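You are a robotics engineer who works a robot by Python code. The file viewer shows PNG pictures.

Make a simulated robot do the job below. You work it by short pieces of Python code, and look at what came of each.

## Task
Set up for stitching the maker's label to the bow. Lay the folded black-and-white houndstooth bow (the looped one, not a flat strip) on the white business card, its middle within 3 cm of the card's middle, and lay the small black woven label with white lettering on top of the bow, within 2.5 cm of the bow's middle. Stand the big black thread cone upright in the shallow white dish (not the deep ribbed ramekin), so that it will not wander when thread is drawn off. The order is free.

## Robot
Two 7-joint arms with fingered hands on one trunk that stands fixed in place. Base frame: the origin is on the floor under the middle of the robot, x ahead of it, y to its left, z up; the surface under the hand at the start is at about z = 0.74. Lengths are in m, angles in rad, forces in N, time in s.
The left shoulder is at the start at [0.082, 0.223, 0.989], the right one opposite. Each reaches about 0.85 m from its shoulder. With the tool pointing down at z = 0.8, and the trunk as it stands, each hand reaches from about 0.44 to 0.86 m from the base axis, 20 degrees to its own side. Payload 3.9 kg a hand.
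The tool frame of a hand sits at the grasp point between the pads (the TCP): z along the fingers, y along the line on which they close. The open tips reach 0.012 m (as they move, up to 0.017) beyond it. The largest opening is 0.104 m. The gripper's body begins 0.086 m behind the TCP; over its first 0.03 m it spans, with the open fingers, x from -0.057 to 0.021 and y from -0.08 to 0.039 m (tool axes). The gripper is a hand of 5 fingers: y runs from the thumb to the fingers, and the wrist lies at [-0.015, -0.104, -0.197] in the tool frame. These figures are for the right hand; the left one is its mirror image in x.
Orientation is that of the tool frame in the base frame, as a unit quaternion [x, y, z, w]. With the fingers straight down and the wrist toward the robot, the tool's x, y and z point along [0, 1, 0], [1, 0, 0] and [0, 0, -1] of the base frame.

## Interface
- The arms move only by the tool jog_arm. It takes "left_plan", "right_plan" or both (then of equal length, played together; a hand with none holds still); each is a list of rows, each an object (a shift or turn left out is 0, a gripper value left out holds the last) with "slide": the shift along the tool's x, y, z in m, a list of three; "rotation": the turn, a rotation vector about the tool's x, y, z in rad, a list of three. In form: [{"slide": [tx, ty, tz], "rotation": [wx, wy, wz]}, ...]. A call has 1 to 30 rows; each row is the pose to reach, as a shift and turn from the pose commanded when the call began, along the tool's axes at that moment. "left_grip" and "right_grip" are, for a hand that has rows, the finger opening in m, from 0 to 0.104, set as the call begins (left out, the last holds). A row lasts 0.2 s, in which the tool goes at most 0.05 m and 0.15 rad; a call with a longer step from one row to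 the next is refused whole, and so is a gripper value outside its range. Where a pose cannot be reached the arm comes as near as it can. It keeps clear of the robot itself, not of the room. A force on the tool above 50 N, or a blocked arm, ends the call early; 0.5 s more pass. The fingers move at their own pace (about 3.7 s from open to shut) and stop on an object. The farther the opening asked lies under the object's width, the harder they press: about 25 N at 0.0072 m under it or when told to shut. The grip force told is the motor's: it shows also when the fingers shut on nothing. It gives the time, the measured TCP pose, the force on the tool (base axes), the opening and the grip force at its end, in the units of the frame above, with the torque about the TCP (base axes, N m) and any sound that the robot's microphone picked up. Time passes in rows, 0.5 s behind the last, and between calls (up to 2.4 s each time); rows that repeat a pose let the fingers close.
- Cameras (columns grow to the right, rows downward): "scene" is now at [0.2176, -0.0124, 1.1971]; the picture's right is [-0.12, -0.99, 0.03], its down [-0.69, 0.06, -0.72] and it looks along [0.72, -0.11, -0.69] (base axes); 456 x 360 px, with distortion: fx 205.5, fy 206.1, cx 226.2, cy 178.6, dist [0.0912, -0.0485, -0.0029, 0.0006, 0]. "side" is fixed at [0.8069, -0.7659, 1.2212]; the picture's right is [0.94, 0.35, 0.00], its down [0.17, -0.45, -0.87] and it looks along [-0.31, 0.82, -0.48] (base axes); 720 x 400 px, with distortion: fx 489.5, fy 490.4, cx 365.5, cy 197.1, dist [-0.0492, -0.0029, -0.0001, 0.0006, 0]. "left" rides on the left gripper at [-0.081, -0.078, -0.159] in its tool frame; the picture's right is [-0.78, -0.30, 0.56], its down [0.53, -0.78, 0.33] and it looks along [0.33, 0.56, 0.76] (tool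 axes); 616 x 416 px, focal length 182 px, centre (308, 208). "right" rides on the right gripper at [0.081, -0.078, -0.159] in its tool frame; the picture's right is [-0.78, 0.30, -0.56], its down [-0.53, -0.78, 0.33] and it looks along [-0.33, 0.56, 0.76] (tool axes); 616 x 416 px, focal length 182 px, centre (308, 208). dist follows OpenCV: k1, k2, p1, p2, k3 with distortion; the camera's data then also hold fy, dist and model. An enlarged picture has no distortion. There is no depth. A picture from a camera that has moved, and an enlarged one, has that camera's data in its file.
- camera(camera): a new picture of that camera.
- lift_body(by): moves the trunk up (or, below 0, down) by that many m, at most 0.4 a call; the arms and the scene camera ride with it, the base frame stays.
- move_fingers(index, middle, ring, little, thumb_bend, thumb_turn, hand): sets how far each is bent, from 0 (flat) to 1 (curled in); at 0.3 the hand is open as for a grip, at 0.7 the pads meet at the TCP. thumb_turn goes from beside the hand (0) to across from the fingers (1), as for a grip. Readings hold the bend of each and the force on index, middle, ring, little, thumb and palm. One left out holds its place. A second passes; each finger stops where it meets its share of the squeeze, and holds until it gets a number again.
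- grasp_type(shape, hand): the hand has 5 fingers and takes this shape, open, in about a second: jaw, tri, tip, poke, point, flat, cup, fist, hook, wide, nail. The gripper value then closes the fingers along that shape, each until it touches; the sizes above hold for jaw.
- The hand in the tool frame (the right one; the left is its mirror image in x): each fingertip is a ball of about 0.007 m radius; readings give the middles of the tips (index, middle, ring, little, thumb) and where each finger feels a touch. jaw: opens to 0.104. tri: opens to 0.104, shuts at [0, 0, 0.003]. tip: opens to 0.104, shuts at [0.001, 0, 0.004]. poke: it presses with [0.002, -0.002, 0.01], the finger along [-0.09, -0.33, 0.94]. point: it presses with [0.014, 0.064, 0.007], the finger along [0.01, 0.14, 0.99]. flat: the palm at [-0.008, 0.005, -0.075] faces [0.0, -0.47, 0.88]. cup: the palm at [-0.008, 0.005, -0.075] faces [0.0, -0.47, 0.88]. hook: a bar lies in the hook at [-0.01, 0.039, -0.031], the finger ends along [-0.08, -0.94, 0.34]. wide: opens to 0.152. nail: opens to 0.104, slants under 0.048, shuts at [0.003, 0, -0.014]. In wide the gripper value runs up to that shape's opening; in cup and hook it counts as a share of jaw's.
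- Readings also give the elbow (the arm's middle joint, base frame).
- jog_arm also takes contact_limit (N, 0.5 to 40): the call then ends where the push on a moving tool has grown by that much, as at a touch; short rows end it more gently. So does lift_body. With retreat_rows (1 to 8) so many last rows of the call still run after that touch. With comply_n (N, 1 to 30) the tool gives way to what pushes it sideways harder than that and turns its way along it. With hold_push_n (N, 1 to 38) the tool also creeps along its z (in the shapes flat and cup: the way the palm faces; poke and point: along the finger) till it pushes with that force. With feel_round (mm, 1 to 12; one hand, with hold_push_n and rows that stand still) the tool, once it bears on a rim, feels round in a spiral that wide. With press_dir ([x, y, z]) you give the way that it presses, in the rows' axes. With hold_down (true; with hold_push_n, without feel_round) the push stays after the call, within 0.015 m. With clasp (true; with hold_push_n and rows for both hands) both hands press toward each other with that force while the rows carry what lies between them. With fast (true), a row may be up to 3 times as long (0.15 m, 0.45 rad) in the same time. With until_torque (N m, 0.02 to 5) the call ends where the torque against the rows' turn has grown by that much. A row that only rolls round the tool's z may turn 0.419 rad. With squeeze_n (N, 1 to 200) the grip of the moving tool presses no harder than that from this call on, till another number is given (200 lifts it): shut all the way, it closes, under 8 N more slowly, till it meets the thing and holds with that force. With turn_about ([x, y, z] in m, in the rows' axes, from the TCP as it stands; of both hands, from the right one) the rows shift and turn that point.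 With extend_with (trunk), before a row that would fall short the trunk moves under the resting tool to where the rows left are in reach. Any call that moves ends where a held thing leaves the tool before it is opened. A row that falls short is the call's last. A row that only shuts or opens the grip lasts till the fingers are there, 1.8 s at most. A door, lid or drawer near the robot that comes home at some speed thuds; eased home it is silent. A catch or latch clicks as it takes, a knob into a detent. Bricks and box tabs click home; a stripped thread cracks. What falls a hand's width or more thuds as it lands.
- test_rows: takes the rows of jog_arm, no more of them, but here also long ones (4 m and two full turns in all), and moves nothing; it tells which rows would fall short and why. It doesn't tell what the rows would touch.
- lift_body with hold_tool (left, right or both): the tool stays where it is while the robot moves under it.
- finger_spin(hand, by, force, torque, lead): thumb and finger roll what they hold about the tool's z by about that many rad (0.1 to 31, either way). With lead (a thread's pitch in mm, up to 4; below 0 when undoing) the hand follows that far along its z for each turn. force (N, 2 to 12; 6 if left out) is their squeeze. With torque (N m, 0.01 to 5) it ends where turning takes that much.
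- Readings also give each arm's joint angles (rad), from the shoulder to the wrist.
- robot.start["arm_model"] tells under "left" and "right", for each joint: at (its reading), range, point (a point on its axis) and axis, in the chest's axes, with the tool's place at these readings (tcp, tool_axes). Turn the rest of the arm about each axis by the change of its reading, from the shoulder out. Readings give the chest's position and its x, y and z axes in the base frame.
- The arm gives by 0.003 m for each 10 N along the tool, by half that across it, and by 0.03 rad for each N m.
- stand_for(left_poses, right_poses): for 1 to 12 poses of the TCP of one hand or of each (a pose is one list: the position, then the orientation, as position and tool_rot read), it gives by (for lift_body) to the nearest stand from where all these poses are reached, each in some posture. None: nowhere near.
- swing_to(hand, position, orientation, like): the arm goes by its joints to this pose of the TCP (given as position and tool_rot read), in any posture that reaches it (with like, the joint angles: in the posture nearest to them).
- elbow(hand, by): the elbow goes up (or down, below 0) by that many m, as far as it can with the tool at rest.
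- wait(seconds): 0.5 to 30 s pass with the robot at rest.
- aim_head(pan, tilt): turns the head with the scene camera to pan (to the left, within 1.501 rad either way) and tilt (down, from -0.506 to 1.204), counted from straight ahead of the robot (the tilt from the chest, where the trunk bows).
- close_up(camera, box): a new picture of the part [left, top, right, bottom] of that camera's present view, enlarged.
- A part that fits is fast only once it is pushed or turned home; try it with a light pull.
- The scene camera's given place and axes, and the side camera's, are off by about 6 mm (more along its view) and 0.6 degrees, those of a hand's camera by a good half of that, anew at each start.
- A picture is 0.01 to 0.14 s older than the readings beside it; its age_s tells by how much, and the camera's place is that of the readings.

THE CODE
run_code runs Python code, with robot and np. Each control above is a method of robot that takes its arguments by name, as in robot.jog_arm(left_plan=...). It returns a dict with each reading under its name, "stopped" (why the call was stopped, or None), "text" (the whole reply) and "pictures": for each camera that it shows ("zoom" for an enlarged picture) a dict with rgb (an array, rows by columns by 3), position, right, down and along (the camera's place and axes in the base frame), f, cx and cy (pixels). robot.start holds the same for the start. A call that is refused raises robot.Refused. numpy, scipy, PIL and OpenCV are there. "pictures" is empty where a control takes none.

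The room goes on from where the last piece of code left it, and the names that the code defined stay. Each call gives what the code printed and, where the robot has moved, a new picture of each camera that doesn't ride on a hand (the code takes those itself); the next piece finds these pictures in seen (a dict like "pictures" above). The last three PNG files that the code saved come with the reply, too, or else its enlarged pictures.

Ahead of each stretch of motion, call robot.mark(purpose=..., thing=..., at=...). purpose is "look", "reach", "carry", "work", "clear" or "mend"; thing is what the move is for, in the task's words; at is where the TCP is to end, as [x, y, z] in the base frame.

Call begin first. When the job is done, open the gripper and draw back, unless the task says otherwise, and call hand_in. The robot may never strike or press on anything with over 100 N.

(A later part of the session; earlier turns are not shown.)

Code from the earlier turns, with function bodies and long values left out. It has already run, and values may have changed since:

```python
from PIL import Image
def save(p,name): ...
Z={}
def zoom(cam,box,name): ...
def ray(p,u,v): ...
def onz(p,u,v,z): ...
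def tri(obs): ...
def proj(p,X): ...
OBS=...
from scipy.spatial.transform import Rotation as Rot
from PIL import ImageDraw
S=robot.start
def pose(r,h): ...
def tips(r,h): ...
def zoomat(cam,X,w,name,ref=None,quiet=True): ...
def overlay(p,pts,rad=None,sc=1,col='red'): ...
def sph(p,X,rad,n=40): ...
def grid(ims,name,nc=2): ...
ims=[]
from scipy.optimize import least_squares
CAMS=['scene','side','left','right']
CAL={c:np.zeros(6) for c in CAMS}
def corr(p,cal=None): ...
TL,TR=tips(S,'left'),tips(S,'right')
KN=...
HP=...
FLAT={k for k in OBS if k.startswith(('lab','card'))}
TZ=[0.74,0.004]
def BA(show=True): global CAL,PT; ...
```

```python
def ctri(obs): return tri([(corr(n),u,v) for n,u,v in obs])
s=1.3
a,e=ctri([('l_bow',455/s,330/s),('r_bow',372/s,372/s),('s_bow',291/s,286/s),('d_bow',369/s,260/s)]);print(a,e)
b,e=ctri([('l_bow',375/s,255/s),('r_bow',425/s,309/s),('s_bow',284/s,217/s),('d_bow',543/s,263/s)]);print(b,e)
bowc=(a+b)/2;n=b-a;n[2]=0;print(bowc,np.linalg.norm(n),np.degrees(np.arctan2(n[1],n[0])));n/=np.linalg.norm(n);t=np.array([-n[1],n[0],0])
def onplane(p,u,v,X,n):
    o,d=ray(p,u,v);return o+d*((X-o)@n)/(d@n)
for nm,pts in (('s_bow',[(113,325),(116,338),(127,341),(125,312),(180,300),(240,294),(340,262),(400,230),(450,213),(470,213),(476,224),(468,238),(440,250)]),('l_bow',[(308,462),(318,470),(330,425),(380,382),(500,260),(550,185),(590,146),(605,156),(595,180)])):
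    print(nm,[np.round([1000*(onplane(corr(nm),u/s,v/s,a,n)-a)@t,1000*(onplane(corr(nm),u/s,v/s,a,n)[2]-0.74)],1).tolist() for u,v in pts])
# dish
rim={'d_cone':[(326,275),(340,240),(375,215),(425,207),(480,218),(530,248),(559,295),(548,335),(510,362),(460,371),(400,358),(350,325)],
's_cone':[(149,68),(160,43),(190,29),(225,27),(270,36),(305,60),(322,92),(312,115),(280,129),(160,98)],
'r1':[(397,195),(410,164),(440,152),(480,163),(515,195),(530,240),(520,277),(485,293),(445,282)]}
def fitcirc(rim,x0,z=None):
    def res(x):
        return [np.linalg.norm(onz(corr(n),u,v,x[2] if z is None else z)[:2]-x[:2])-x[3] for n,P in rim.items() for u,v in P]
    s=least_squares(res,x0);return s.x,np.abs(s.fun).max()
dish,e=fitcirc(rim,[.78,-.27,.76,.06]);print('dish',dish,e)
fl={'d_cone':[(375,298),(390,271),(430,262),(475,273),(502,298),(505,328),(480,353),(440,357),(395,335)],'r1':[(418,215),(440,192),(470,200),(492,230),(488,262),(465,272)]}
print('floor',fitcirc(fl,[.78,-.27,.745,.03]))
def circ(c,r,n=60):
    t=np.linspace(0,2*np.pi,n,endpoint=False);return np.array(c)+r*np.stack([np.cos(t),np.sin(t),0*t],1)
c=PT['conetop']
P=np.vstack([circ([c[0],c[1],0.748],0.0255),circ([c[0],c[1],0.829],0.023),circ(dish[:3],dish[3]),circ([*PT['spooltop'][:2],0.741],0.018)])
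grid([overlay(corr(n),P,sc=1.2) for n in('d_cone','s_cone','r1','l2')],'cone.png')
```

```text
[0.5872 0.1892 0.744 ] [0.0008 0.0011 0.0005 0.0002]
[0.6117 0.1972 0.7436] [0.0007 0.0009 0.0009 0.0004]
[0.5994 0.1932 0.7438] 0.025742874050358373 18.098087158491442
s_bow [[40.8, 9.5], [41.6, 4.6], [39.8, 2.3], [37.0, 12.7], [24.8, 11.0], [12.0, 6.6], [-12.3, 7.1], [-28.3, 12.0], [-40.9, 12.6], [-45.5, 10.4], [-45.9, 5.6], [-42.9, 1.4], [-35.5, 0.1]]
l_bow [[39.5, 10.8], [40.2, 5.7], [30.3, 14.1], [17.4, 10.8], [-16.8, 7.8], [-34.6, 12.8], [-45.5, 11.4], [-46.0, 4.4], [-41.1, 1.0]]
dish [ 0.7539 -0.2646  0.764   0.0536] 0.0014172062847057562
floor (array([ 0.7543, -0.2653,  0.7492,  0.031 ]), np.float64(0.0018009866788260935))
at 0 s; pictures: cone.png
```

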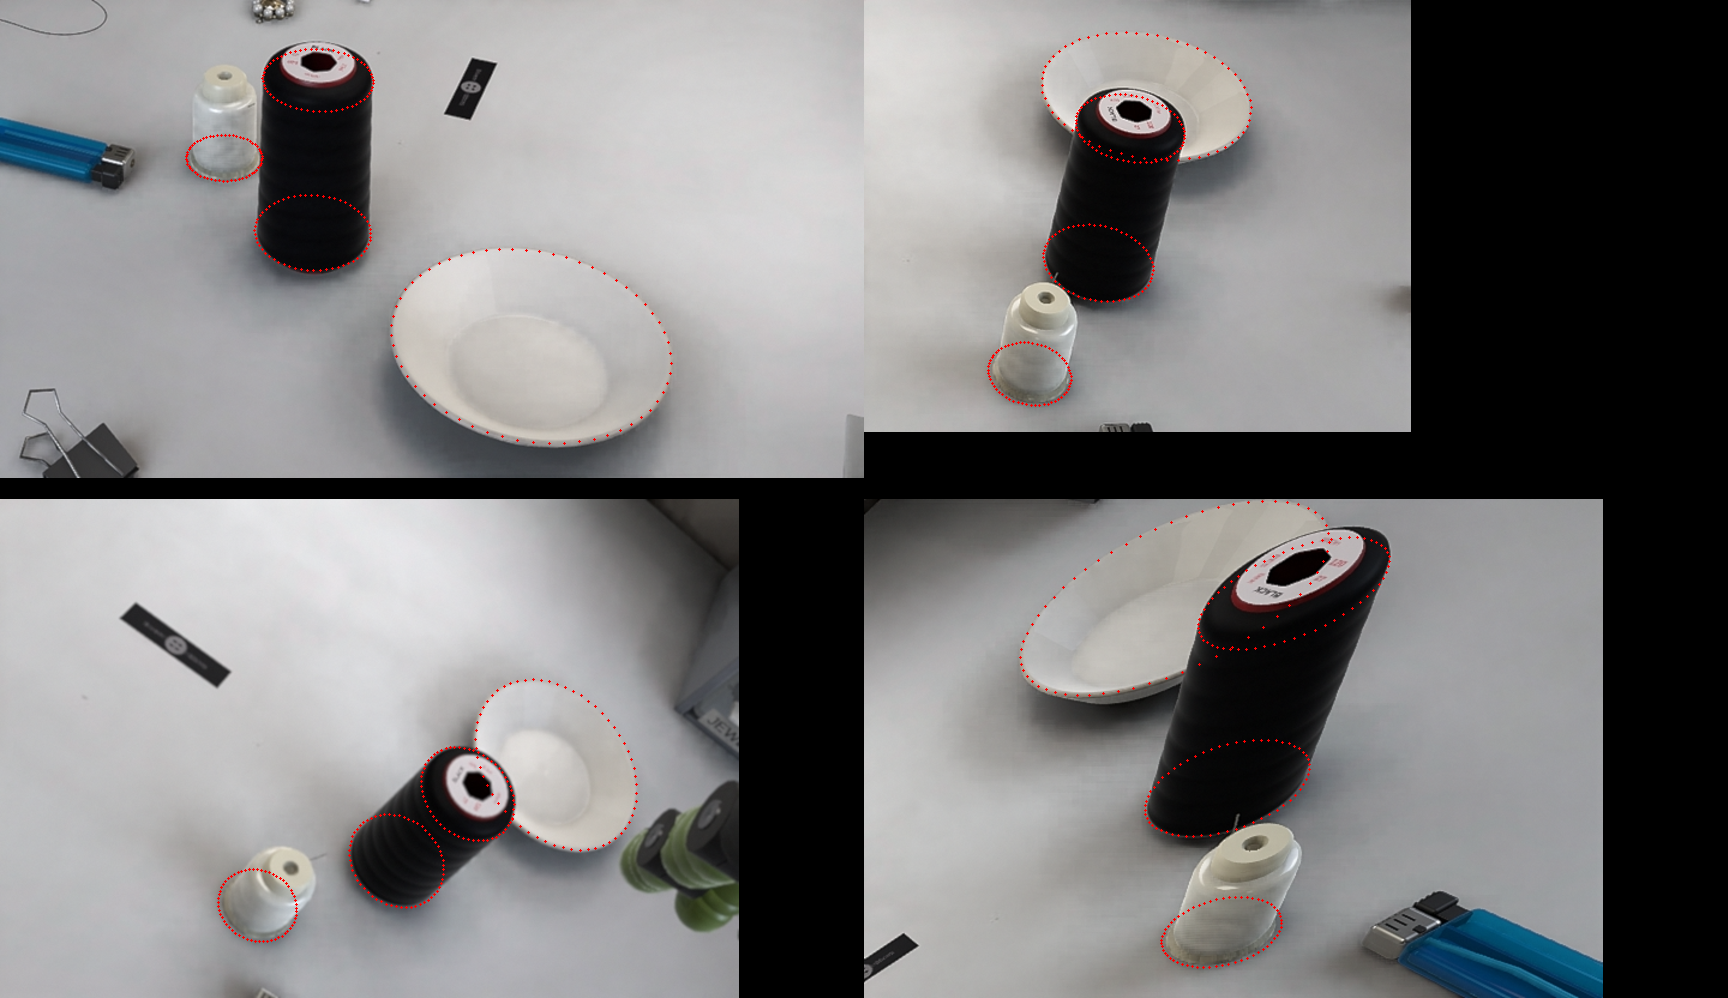

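```python
from scipy.spatial.transform import Slerp
R0=np.array([[0,1,0],[1,0,0],[0,0,-1.]]).T
def RY(deg): return Rot.from_euler('z',deg,degrees=True).as_matrix()@R0
CMD={h:pose(S,h) for h in('left','right')}
LAST=S
def path(p0,R0_,pts,R1=None,step=0.03,rstep=0.09,nmin=2,blend=3):
    P=[np.array(p0)]+[np.array(p,float) for p in pts]
    for _ in range(blend):
        if len(P)<3:break
        Q=[P[0]]
        for i in range(len(P)-1):
            if i>0:Q.append(.75*P[i]+.25*P[i+1])
            if i<len(P)-2:Q.append(.25*P[i]+.75*P[i+1])
        P=Q+[P[-1]]
    P=np.array(P);s=np.r_[0,np.cumsum(np.linalg.norm(np.diff(P,axis=0),axis=1))]
    R1=R0_ if R1 is None else R1
    rv=Rot.from_matrix(R0_.T@R1).as_rotvec()
    n=int(max(nmin,np.ceil(1.35*s[-1]/step),np.ceil(1.35*np.linalg.norm(rv)/rstep)))
    out=[]
    for i in range(1,n+1):
        u=i/n;u=0.35*u+0.65*(3*u*u-2*u**3)
        out.append((np.array([np.interp(u*s[-1],s,P[:,k]) for k in range(3)]),R0_@Rot.from_rotvec(u*rv).as_matrix()))
    return out
def rows(h,poses):
    p0,R=CMD[h]
    return [{'slide':(R.T@(p-p0)).tolist(),'rotation':Rot.from_matrix(R.T@Q).as_rotvec().tolist()} for p,Q in poses]
def rep(r,h):
    p,R=pose(r,h)
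    print('t',r['time_s'],'stopped',r['stopped'],'pos',p,'rot',np.round(np.degrees(Rot.from_matrix(R@R0.T).as_rotvec()),2),'F',r[h+'_force'],'gap',r[h+'_finger_gap'],'gripF',r[h+'_finger_force'],r[h+'_finger forces'])
def play(h,poses,grip=None,**kw):
    global LAST
    a={h+'_plan':rows(h,poses)}
    if grip is not None:a[h+'_grip']=grip
    r=robot.jog_arm(**a,**kw);LAST=r
    if r['stopped'] or 'hold_push_n' in kw: CMD[h]=(pose(r,h)[0],poses[-1][1] if not r['stopped'] else pose(r,h)[1])
    else: CMD[h]=poses[-1]
    rep(r,h);return r
def go(h,pts,R=None,grip=None,step=0.035,nmin=2,**kw):
    return play(h,path(*CMD[h],pts,R,step=step,nmin=nmin),grip,**kw)
bow_n=n.copy();bow_t=t.copy()
bow_mid=bowc-0.002*bow_t
cardc=np.mean([PT[k] for k in('card_nl','card_fl','card_fr','card_nr')],0)
G=bowc+0.024*bow_t
print(G,cardc,bow_mid)
tr=robot.test_rows(left_plan=rows('left',[(np.r_[G[:2],0.81],RY(18)),(np.r_[G[:2],0.757],RY(18)),(np.r_[G[:2],0.8],RY(18)),(np.array([0.595,0.061,0.757]),RY(-2)),(np.array([0.69,-0.069,0.79]),RY(-3)),(np.array([0.69,-0.069,0.735]),RY(-3)),(np.array([0.594,0.035,0.745]),RY(-2))]));print(tr['text'])
tr=robot.test_rows(right_plan=rows('right',[(np.array([.65,-.213,0.88]),RY(0)),(np.array([.65,-.213,0.81]),RY(0)),(np.array([.754,-.265,0.86]),RY(-10)),(np.array([.754,-.265,0.815]),RY(-10))]));print(tr['text'])
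zoom('scene',[262,66,380,180],'s_cab')['cam']='scene'
zoom('side',[500,240,720,400],'d_cab')['cam']='side'
```

```text
[0.592  0.216  0.7438] [0.5941 0.0352 0.7409] [0.6    0.1913 0.7438]
every row is in reach
left fingertips at the last pose, as now bent (base frame): [[0.651, 0.027, 0.742], [0.653, 0.044, 0.741], [0.654, 0.061, 0.745], [0.652, 0.076, 0.764], [0.534, 0.037, 0.743]]
every row is in reach
right fingertips at the last pose, as now bent (base frame): [[0.811, -0.269, 0.815], [0.809, -0.286, 0.814], [0.806, -0.303, 0.818], [0.801, -0.317, 0.837], [0.695, -0.255, 0.815]]
s_cab {'position': array([ 0.2176, -0.0124,  1.1971]), 'right': array([-0.1222, -0.992 ,  0.032 ]), 'down': array([-0.6863,  0.0612, -0.7248]), 'along': array([ 0.717 , -0.1105, -0.6883]), 'f': 667.2, 'cx': -69.7, 'cy': 354.3, 'age_s': 0.092, 'rgb': (360, 456, 3)}
d_cab {'position': array([ 0.8069, -0.7659,  1.2212]), 'right': array([0.9369, 0.3496, 0.    ]), 'down': array([ 0.1695, -0.4542, -0.8746]), 'along': array([-0.3058,  0.8194, -0.4848]), 'f': 1164.4, 'cx': -199.5, 'cy': -102.3, 'age_s': 0.097, 'rgb': (399, 720, 3)}
at 0 s; pictures: scene, side, s_cab.png, d_cab.png
```

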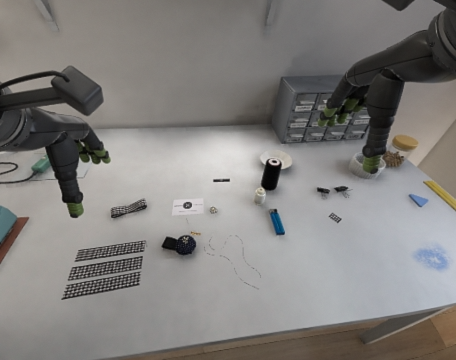

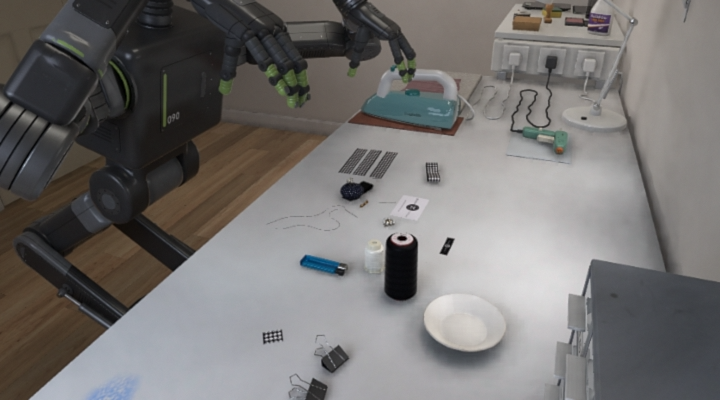

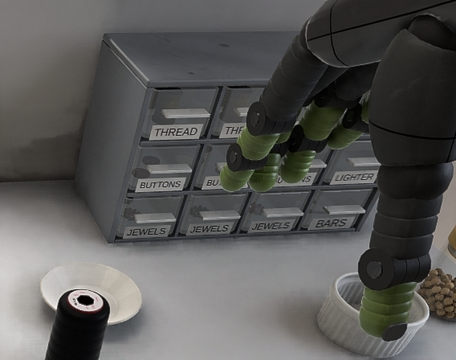

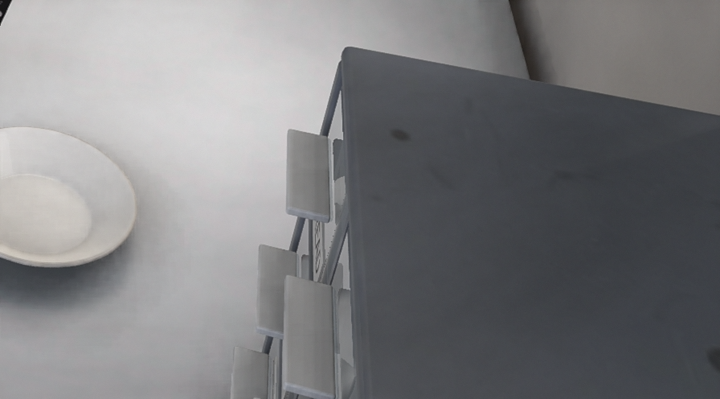

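```python
print('cab',ctri([('s_cab',146,83),('d_cab',346,48)]))
robot.mark(purpose='reach',thing='houndstooth bow',at=[float(G[0]),float(G[1]),0.758])
r=go('left',[[G[0],G[1],0.86],[G[0],G[1],0.785]],RY(18),grip=0.046,step=0.04)
print(r['left_fingertips'],tips(r,'left'),r['left_elbow'],r['chest position'])
def pic(cam):
    p=robot.camera(camera=cam)['pictures'][cam];p['cam']=cam;return p
def look(X,spec,name,pts=None,sc=1):
    ims=[]
    for cam,w in spec:
        ref=pic(cam);q=zoomat(cam,X,w,name+'_'+cam,ref=corr(ref));ims.append(overlay(corr(q),[] if pts is None else pts,sc=sc))
    grid(ims,name+'.png')
look(np.r_[G[:2],0.755],[('left',170),('side',110),('scene',90),('right',120)],'a1',pts=np.vstack([tips(r,'left'),[a,b]]))
```

```text
cab (array([ 0.8763, -0.3271,  0.936 ]), array([0.0002, 0.0002]))
t 2.9 stopped None pos [0.594  0.2182 0.7841] rot [ 0.08  0.24 17.82] F [-0.2, -0.3, -0.8] gap 0.0451 gripF 0.2 [0.0, 0.1, 0.0, 0.1, 0.0, 0.0]
[[-0.0058, 0.0294, 0.004], [0.0107, 0.0299, 0.0037], [0.0271, 0.0312, 0.0001], [0.041, 0.0338, -0.0124], [0.0005, -0.03, 0.0028]] [[0.6237 0.2217 0.78  ]
 [0.6192 0.2375 0.7803]
 [0.6154 0.2535 0.7839]
 [0.6137 0.2676 0.7964]
 [0.5653 0.2095 0.7814]] [0.3137, 0.4454, 0.9317] [0.0455, 0.0009, 0.9985]
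at 3 s; pictures: scene, side, a1.png
```

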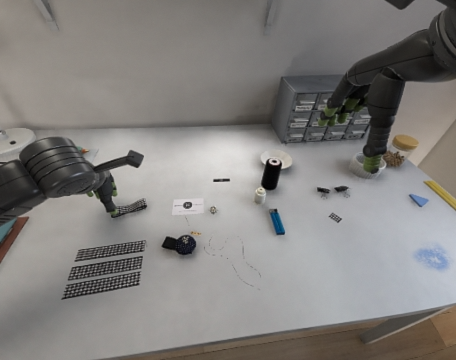

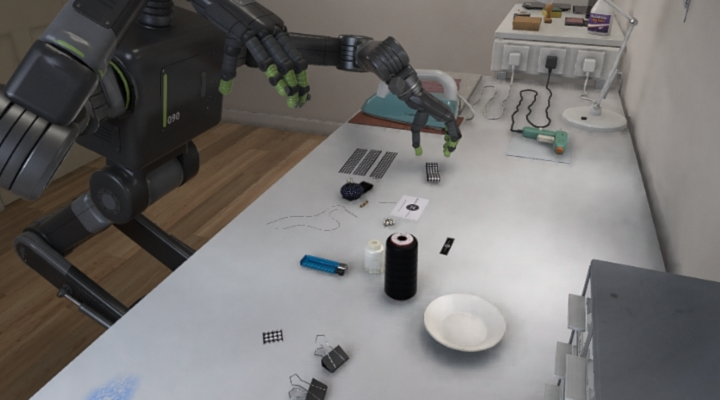

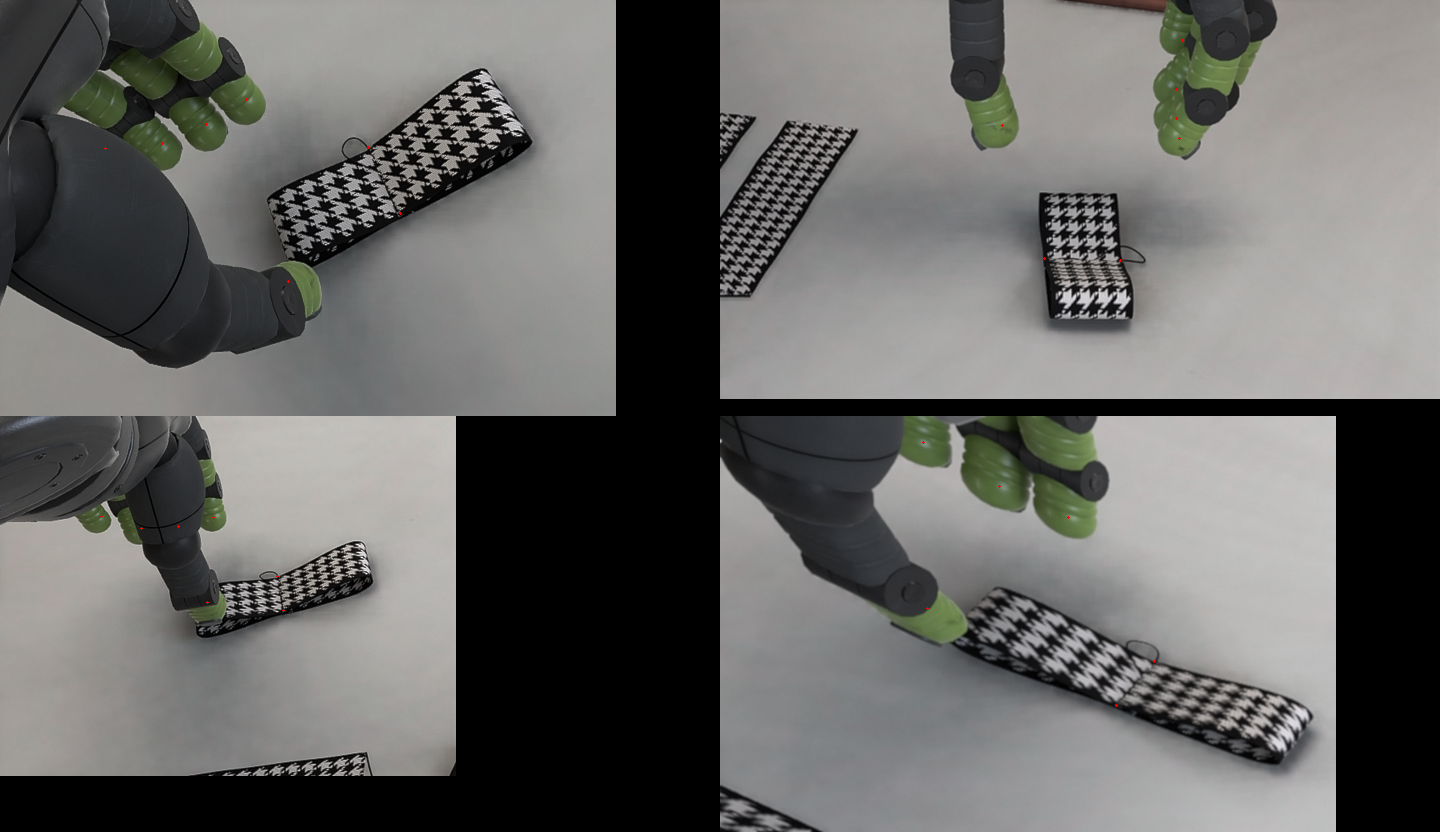

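```python
CMD['left']=(pose(r,'left')[0],CMD['left'][1])
robot.mark(purpose='reach',thing='houndstooth bow',at=[float(G[0]),float(G[1]),0.7525])
r=go('left',[[G[0],G[1],0.7525]],step=0.01,contact_limit=4)
if not r['stopped'] or r['left_position'][2]<0.756:
    r=play('left',[CMD['left']]*2,grip=0.017,squeeze_n=6)
print(r['text'])
look(np.r_[G[:2],0.755],[('left',170),('side',90),('scene',70),('right',120)],'a2')
```

```text
t 4.8 stopped None pos [0.5893 0.2134 0.7548] rot [ 0.    0.16 17.66] F [-0.2, 0.5, 0.1] gap 0.0451 gripF 0.0 [0.1, 0.0, 0.0, 0.0, 0.1, 0.0]
t 6.3 stopped None pos [0.5893 0.2134 0.7546] rot [-0.08  0.08 17.82] F [0.1, 0.1, -0.5] gap 0.0162 gripF 2.8 [0.1, 0.0, 0.1, 0.0, 0.0, 0.0]
time_s: 6.3
left_position: [0.5893, 0.2134, 0.7546]
left_tool_rot: [0.589, 0.808, -0.001, 0.0]
left_force: [0.1, 0.1, -0.5]
left_mean force: [0.04, 0.1, 0.02]
left_wrist_torque: [-0.01, 0.03, 0.01]
left_finger_gap: 0.0162
left_finger_force: 2.8
left_shape: jaw
left_bend: [0.67, 0.66, 0.67, 0.67, 0.65, 1.0]
left_finger forces: [0.1, 0.0, 0.1, 0.0, 0.0, 0.0]
left_fingertips: [[-0.006, 0.0121, 0.0038], [0.0104, 0.0142, 0.0034], [0.0274, 0.0104, 0.0], [0.0424, 0.0124, -0.0123], [0.0002, -0.009, 0.0016]]
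left_joint angles: [1.496, 0.798, -1.257, 1.885, 0.745, -1.546, 1.311]
left_elbow: [0.313, 0.4437, 0.9127]
right_position: [0.4548, -0.222, 1.0312]
right_tool_rot: [0.707, 0.707, 0.0, -0.001]
right_force: [-0.4, -0.5, 0.0]
right_mean force: [0.07, 0.04, -0.2]
right_wrist_torque: [0.0, 0.01, -0.03]
right_finger_gap: 0.1038
right_finger_force: 0.1
right_shape: jaw
right_bend: [0.3, 0.3, 0.3, 0.3, 0.3, 0.97]
right_finger forces: [0.0, 0.0, 0.0, 0.1, 0.0, 0.0]
right_fingertips: [[0.0056, 0.0578, 0.0031], [-0.0106, 0.0592, 0.0043], [-0.0274, 0.0588, 0.0004], [-0.0423, 0.0571, -0.0186], [0.0002, -0.0586, 0.0025]]
right_joint angles: [1.981, 0.871, -0.836, 2.061, -1.7, 2.012, -2.096]
right_elbow: [0.3024, -0.4661, 1.0347]
left joints allow a turn about the tool's z of: [3.665, -2.094]
trunk travel left (down, up): [-0.123, 0.269]
chest position: [0.0455, 0.0009, 0.9985]
chest axes: [[0.9666, 0.0, -0.2564], [0.0, 1.0, 0.0001], [0.2564, -0.0001, 0.9666]]
head pan, tilt: [-0.126, 0.503]
at 6 s; pictures: scene, side, a2.png
```

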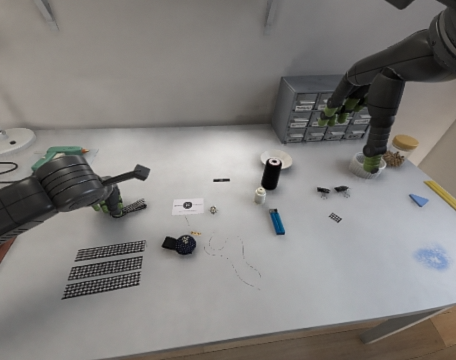

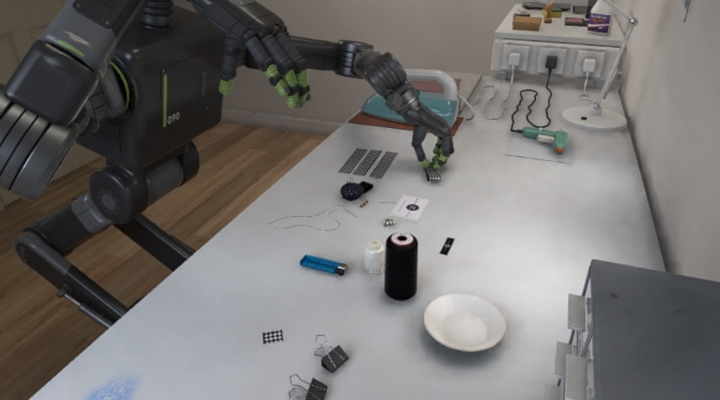

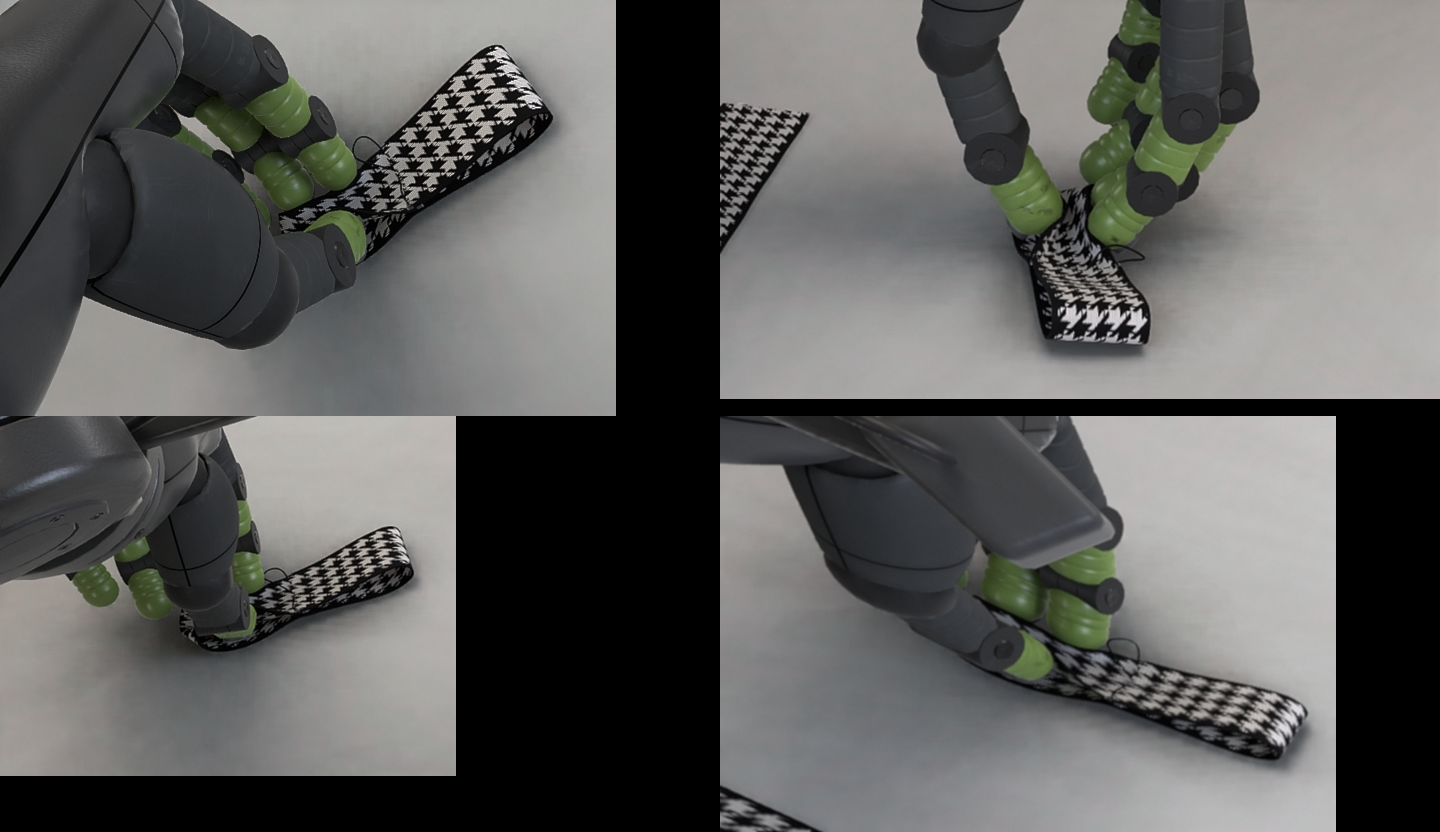

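```python
CMD['left']=(np.array([0.590,0.2138,0.7534]),CMD['left'][1])
r=play('left',[CMD['left']],grip=0.0,squeeze_n=7)
print(r['left_fingertips'],r['left_bend'],[ (k,v) for k,v in r.items() if 'touch' in k])
look(np.r_[G[:2],0.755],[('left',130),('side',70),('scene',60),('right',100)],'a3')
```

```text
t 7.1 stopped None pos [0.5893 0.2134 0.7546] rot [-0.08  0.08 17.82] F [-0.3, 1.1, -0.1] gap 0.0102 gripF 6.9 [0.0, 0.1, 0.0, 0.0, 0.0, 0.0]
[[-0.0061, 0.0078, 0.0018], [0.0109, 0.0096, 0.0026], [0.0271, 0.0073, -0.0002], [0.0423, 0.0094, -0.0121], [0.0005, -0.0059, 0.0009]] [0.7, 0.68, 0.7, 0.7, 0.66, 1.0] []
at 7 s; pictures: scene, side, a3.png
```

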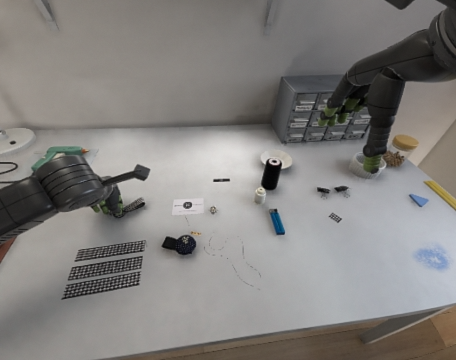

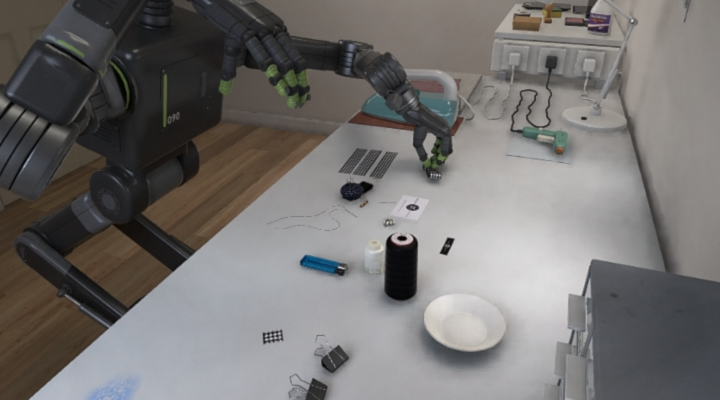

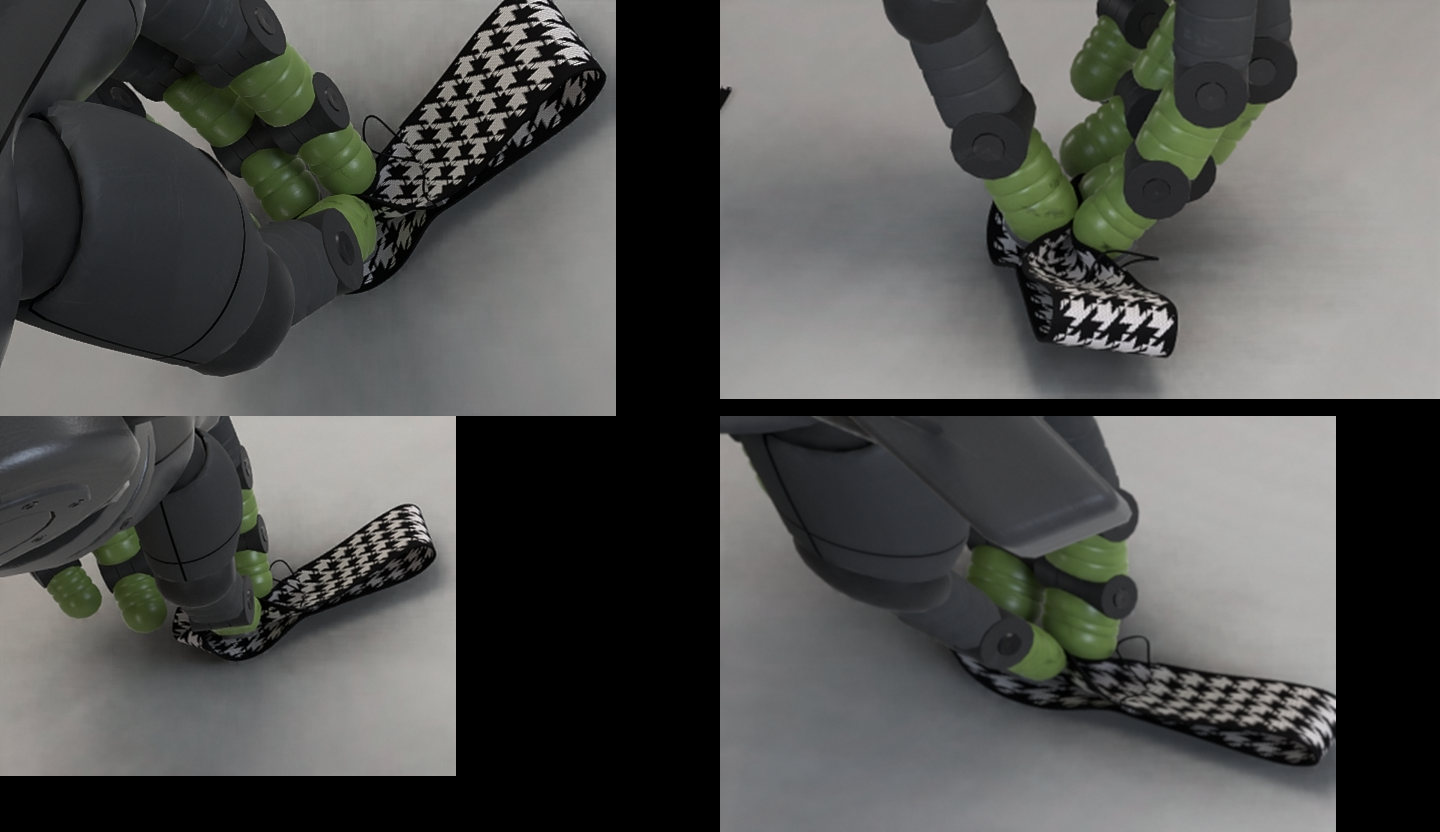

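```python
robot.mark(purpose='carry',thing='houndstooth bow',at=[0.591,0.060,0.756])
p=CMD['left'][0]
r=go('left',[p+[0,0,0.025],p+[0,-0.02,0.042]],RY(15),step=0.014)
look(pose(r,'left')[0]+[0,-0.02,-0.01],[('left',190),('side',100),('scene',70),('right',110)],'a4')
```

```text
t 8.7 stopped None pos [0.5904 0.1949 0.7962] rot [ 0.16  0.16 15.11] F [-0.1, 0.2, -0.4] gap 0.0031 gripF 7.0 [0.0, 0.0, 0.1, 0.0, 0.0, 0.0]
at 9 s; pictures: scene, side, a4.png
```

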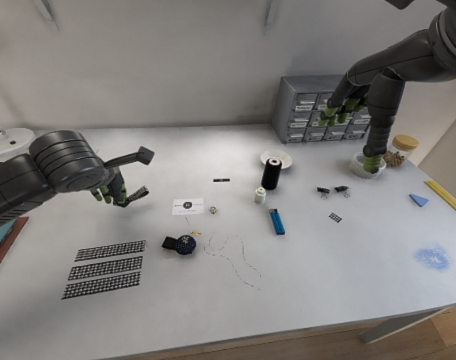

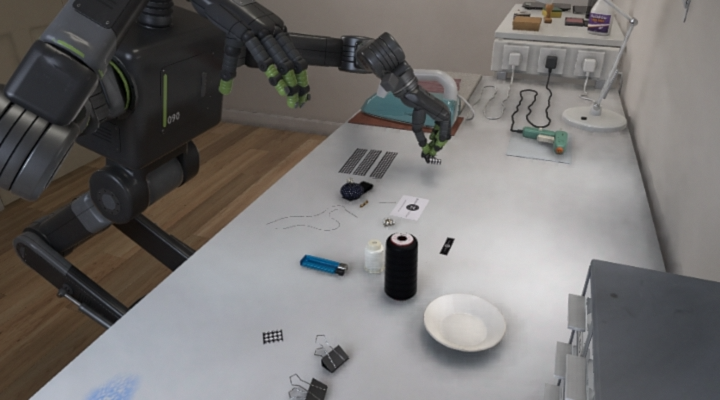

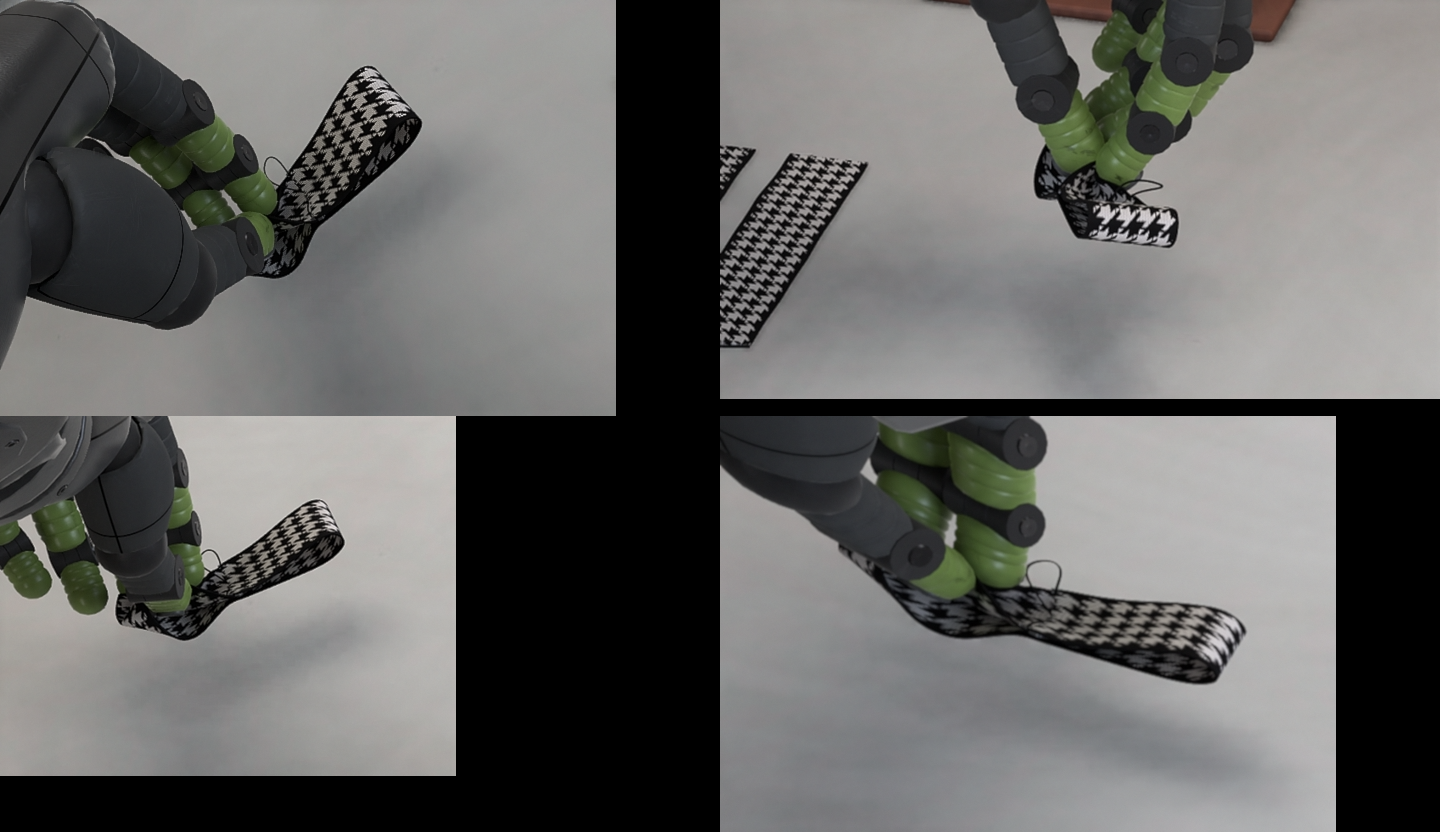

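```python
P=np.array([0.592,0.0597,0.7555])
robot.mark(purpose='carry',thing='houndstooth bow',at=P.tolist())
r=go('left',[[P[0],P[1],0.80],P],RY(-3),step=0.022)
cp=np.array([PT[k] for k in('card_nl','card_fl','card_fr','card_nr')])
look(cardc+[0,0.01,0.008],[('left',210),('side',110),('scene',70),('right',110)],'a5',pts=cp)
```

```text
t 11.5 stopped None pos [0.5928 0.0607 0.7544] rot [ 0.  0. -3.] F [-0.8, 0.4, 0.3] gap 0.0032 gripF 7.0 [0.0, 0.1, 0.0, 0.0, 0.0, 0.0]
at 12 s; pictures: scene, side, a5.png
```

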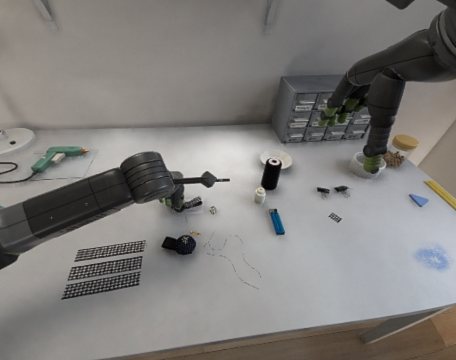

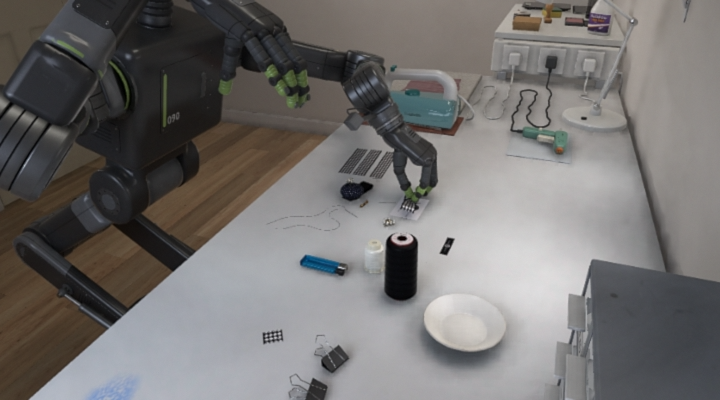

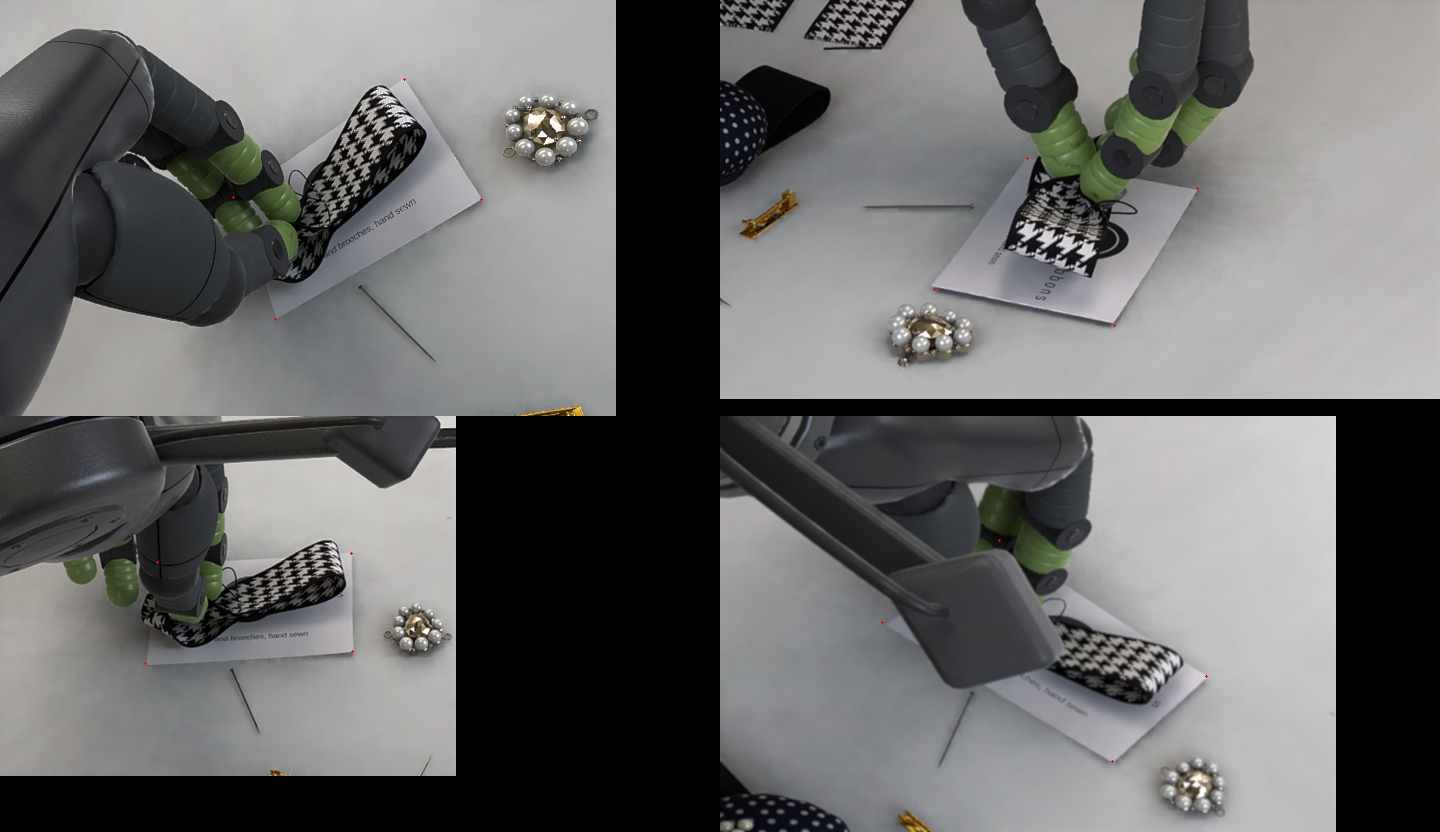

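```python
robot.mark(purpose='clear',thing='houndstooth bow',at=P.tolist())
r=play('left',[CMD['left']],grip=0.042)
look(cardc+[0,0.01,0.008],[('left',210),('side',110),('scene',70),('right',110)],'a6',pts=cp)
lp=np.array([PT[k] for k in('lab_nl','lab_fl','lab_fr','lab_nr')])
look(PT['label'],[('left',110),('side',50),('scene',35),('right',50)],'a7',pts=lp)
```

```text
t 12.8 stopped None pos [0.5927 0.0606 0.7545] rot [-0.08 -0.08 -2.92] F [0.3, -0.5, -0.5] gap 0.0408 gripF 0.0 [0.0, 0.0, 0.1, 0.0, 0.0, 0.0]
at 13 s; pictures: scene, side, a6.png, a7.png
```

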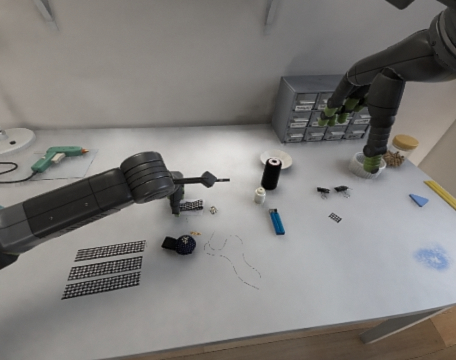

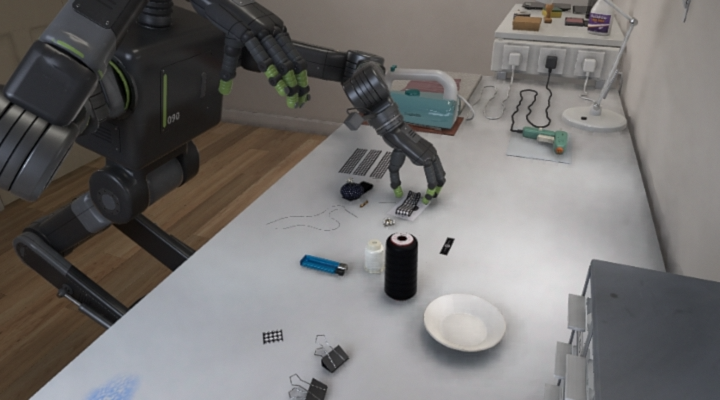

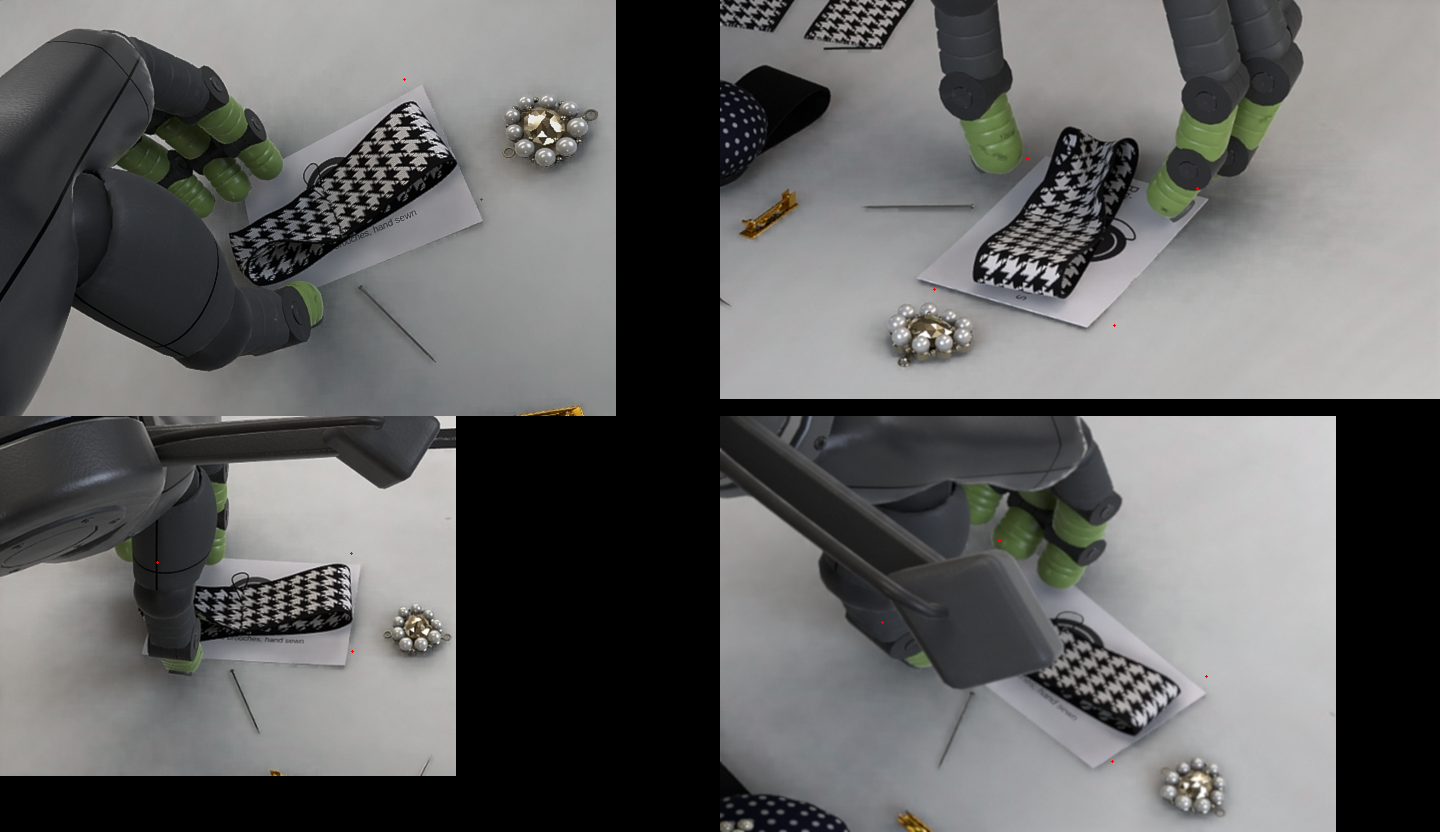

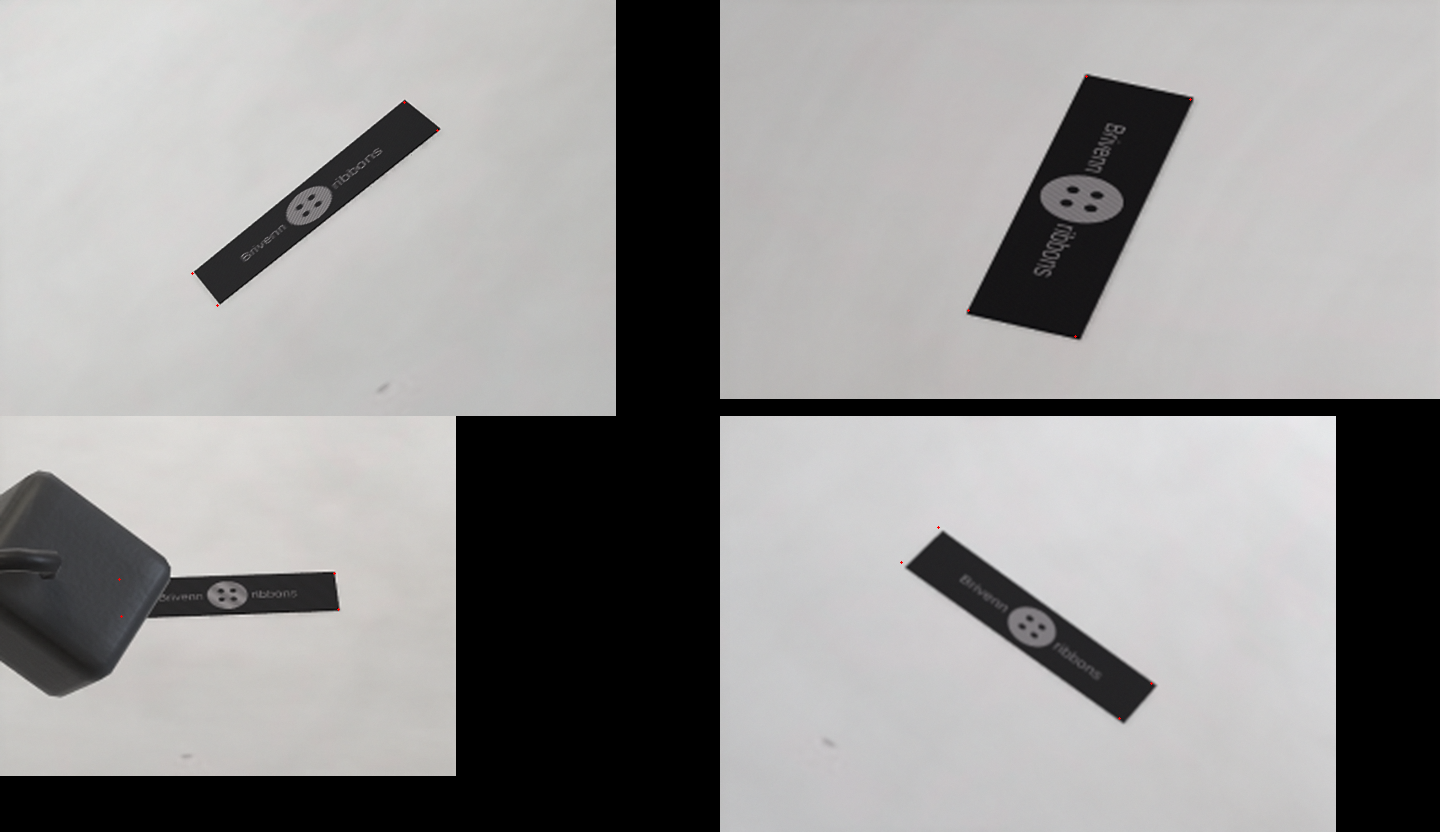

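```python
L=PT['label'].copy()
d=(lp[2]+lp[3]-lp[0]-lp[1])/2;lyaw=np.degrees(np.arctan2(d[1],d[0]));print(lyaw,np.linalg.norm(d))
tr=robot.test_rows(left_plan=rows('left',[(P+[0,0,0.04],RY(-3)),(np.r_[L[:2],0.78],RY(lyaw)),(np.r_[L[:2],0.748],RY(lyaw)),(np.r_[L[:2],0.79],RY(lyaw)),(np.array([0.594,0.035,0.79]),RY(-98)),(np.array([0.594,0.035,0.76]),RY(-98))]));print(tr['text'])
ref=pic('left')
ims=[overlay(zoomat('left',X,w,'tmp',ref=corr(ref)),[]) for X,w in((lp[0],35),(lp[3],35),(cp[3],60),(np.array([0.59,0.06,0.75]),100))]
grid(ims,'a8.png')
```

```text
-92.75736440810712 0.05331745850953399
left hand would fall short: row 2, 3, 4 (row 2: the arm is stretched; short by 0.013 m and 0.105 rad; another posture of the arm reaches the last pose; with extend_with the robot looks for a place from which the rows are in reach)
left fingertips at the last pose, as now bent (base frame): [[0.583, 0.008, 0.756], [0.6, 0.006, 0.756], [0.616, 0.004, 0.76], [0.632, 0.0, 0.772], [0.597, 0.064, 0.757]]
at 13 s; pictures: scene, side, a8.png
```

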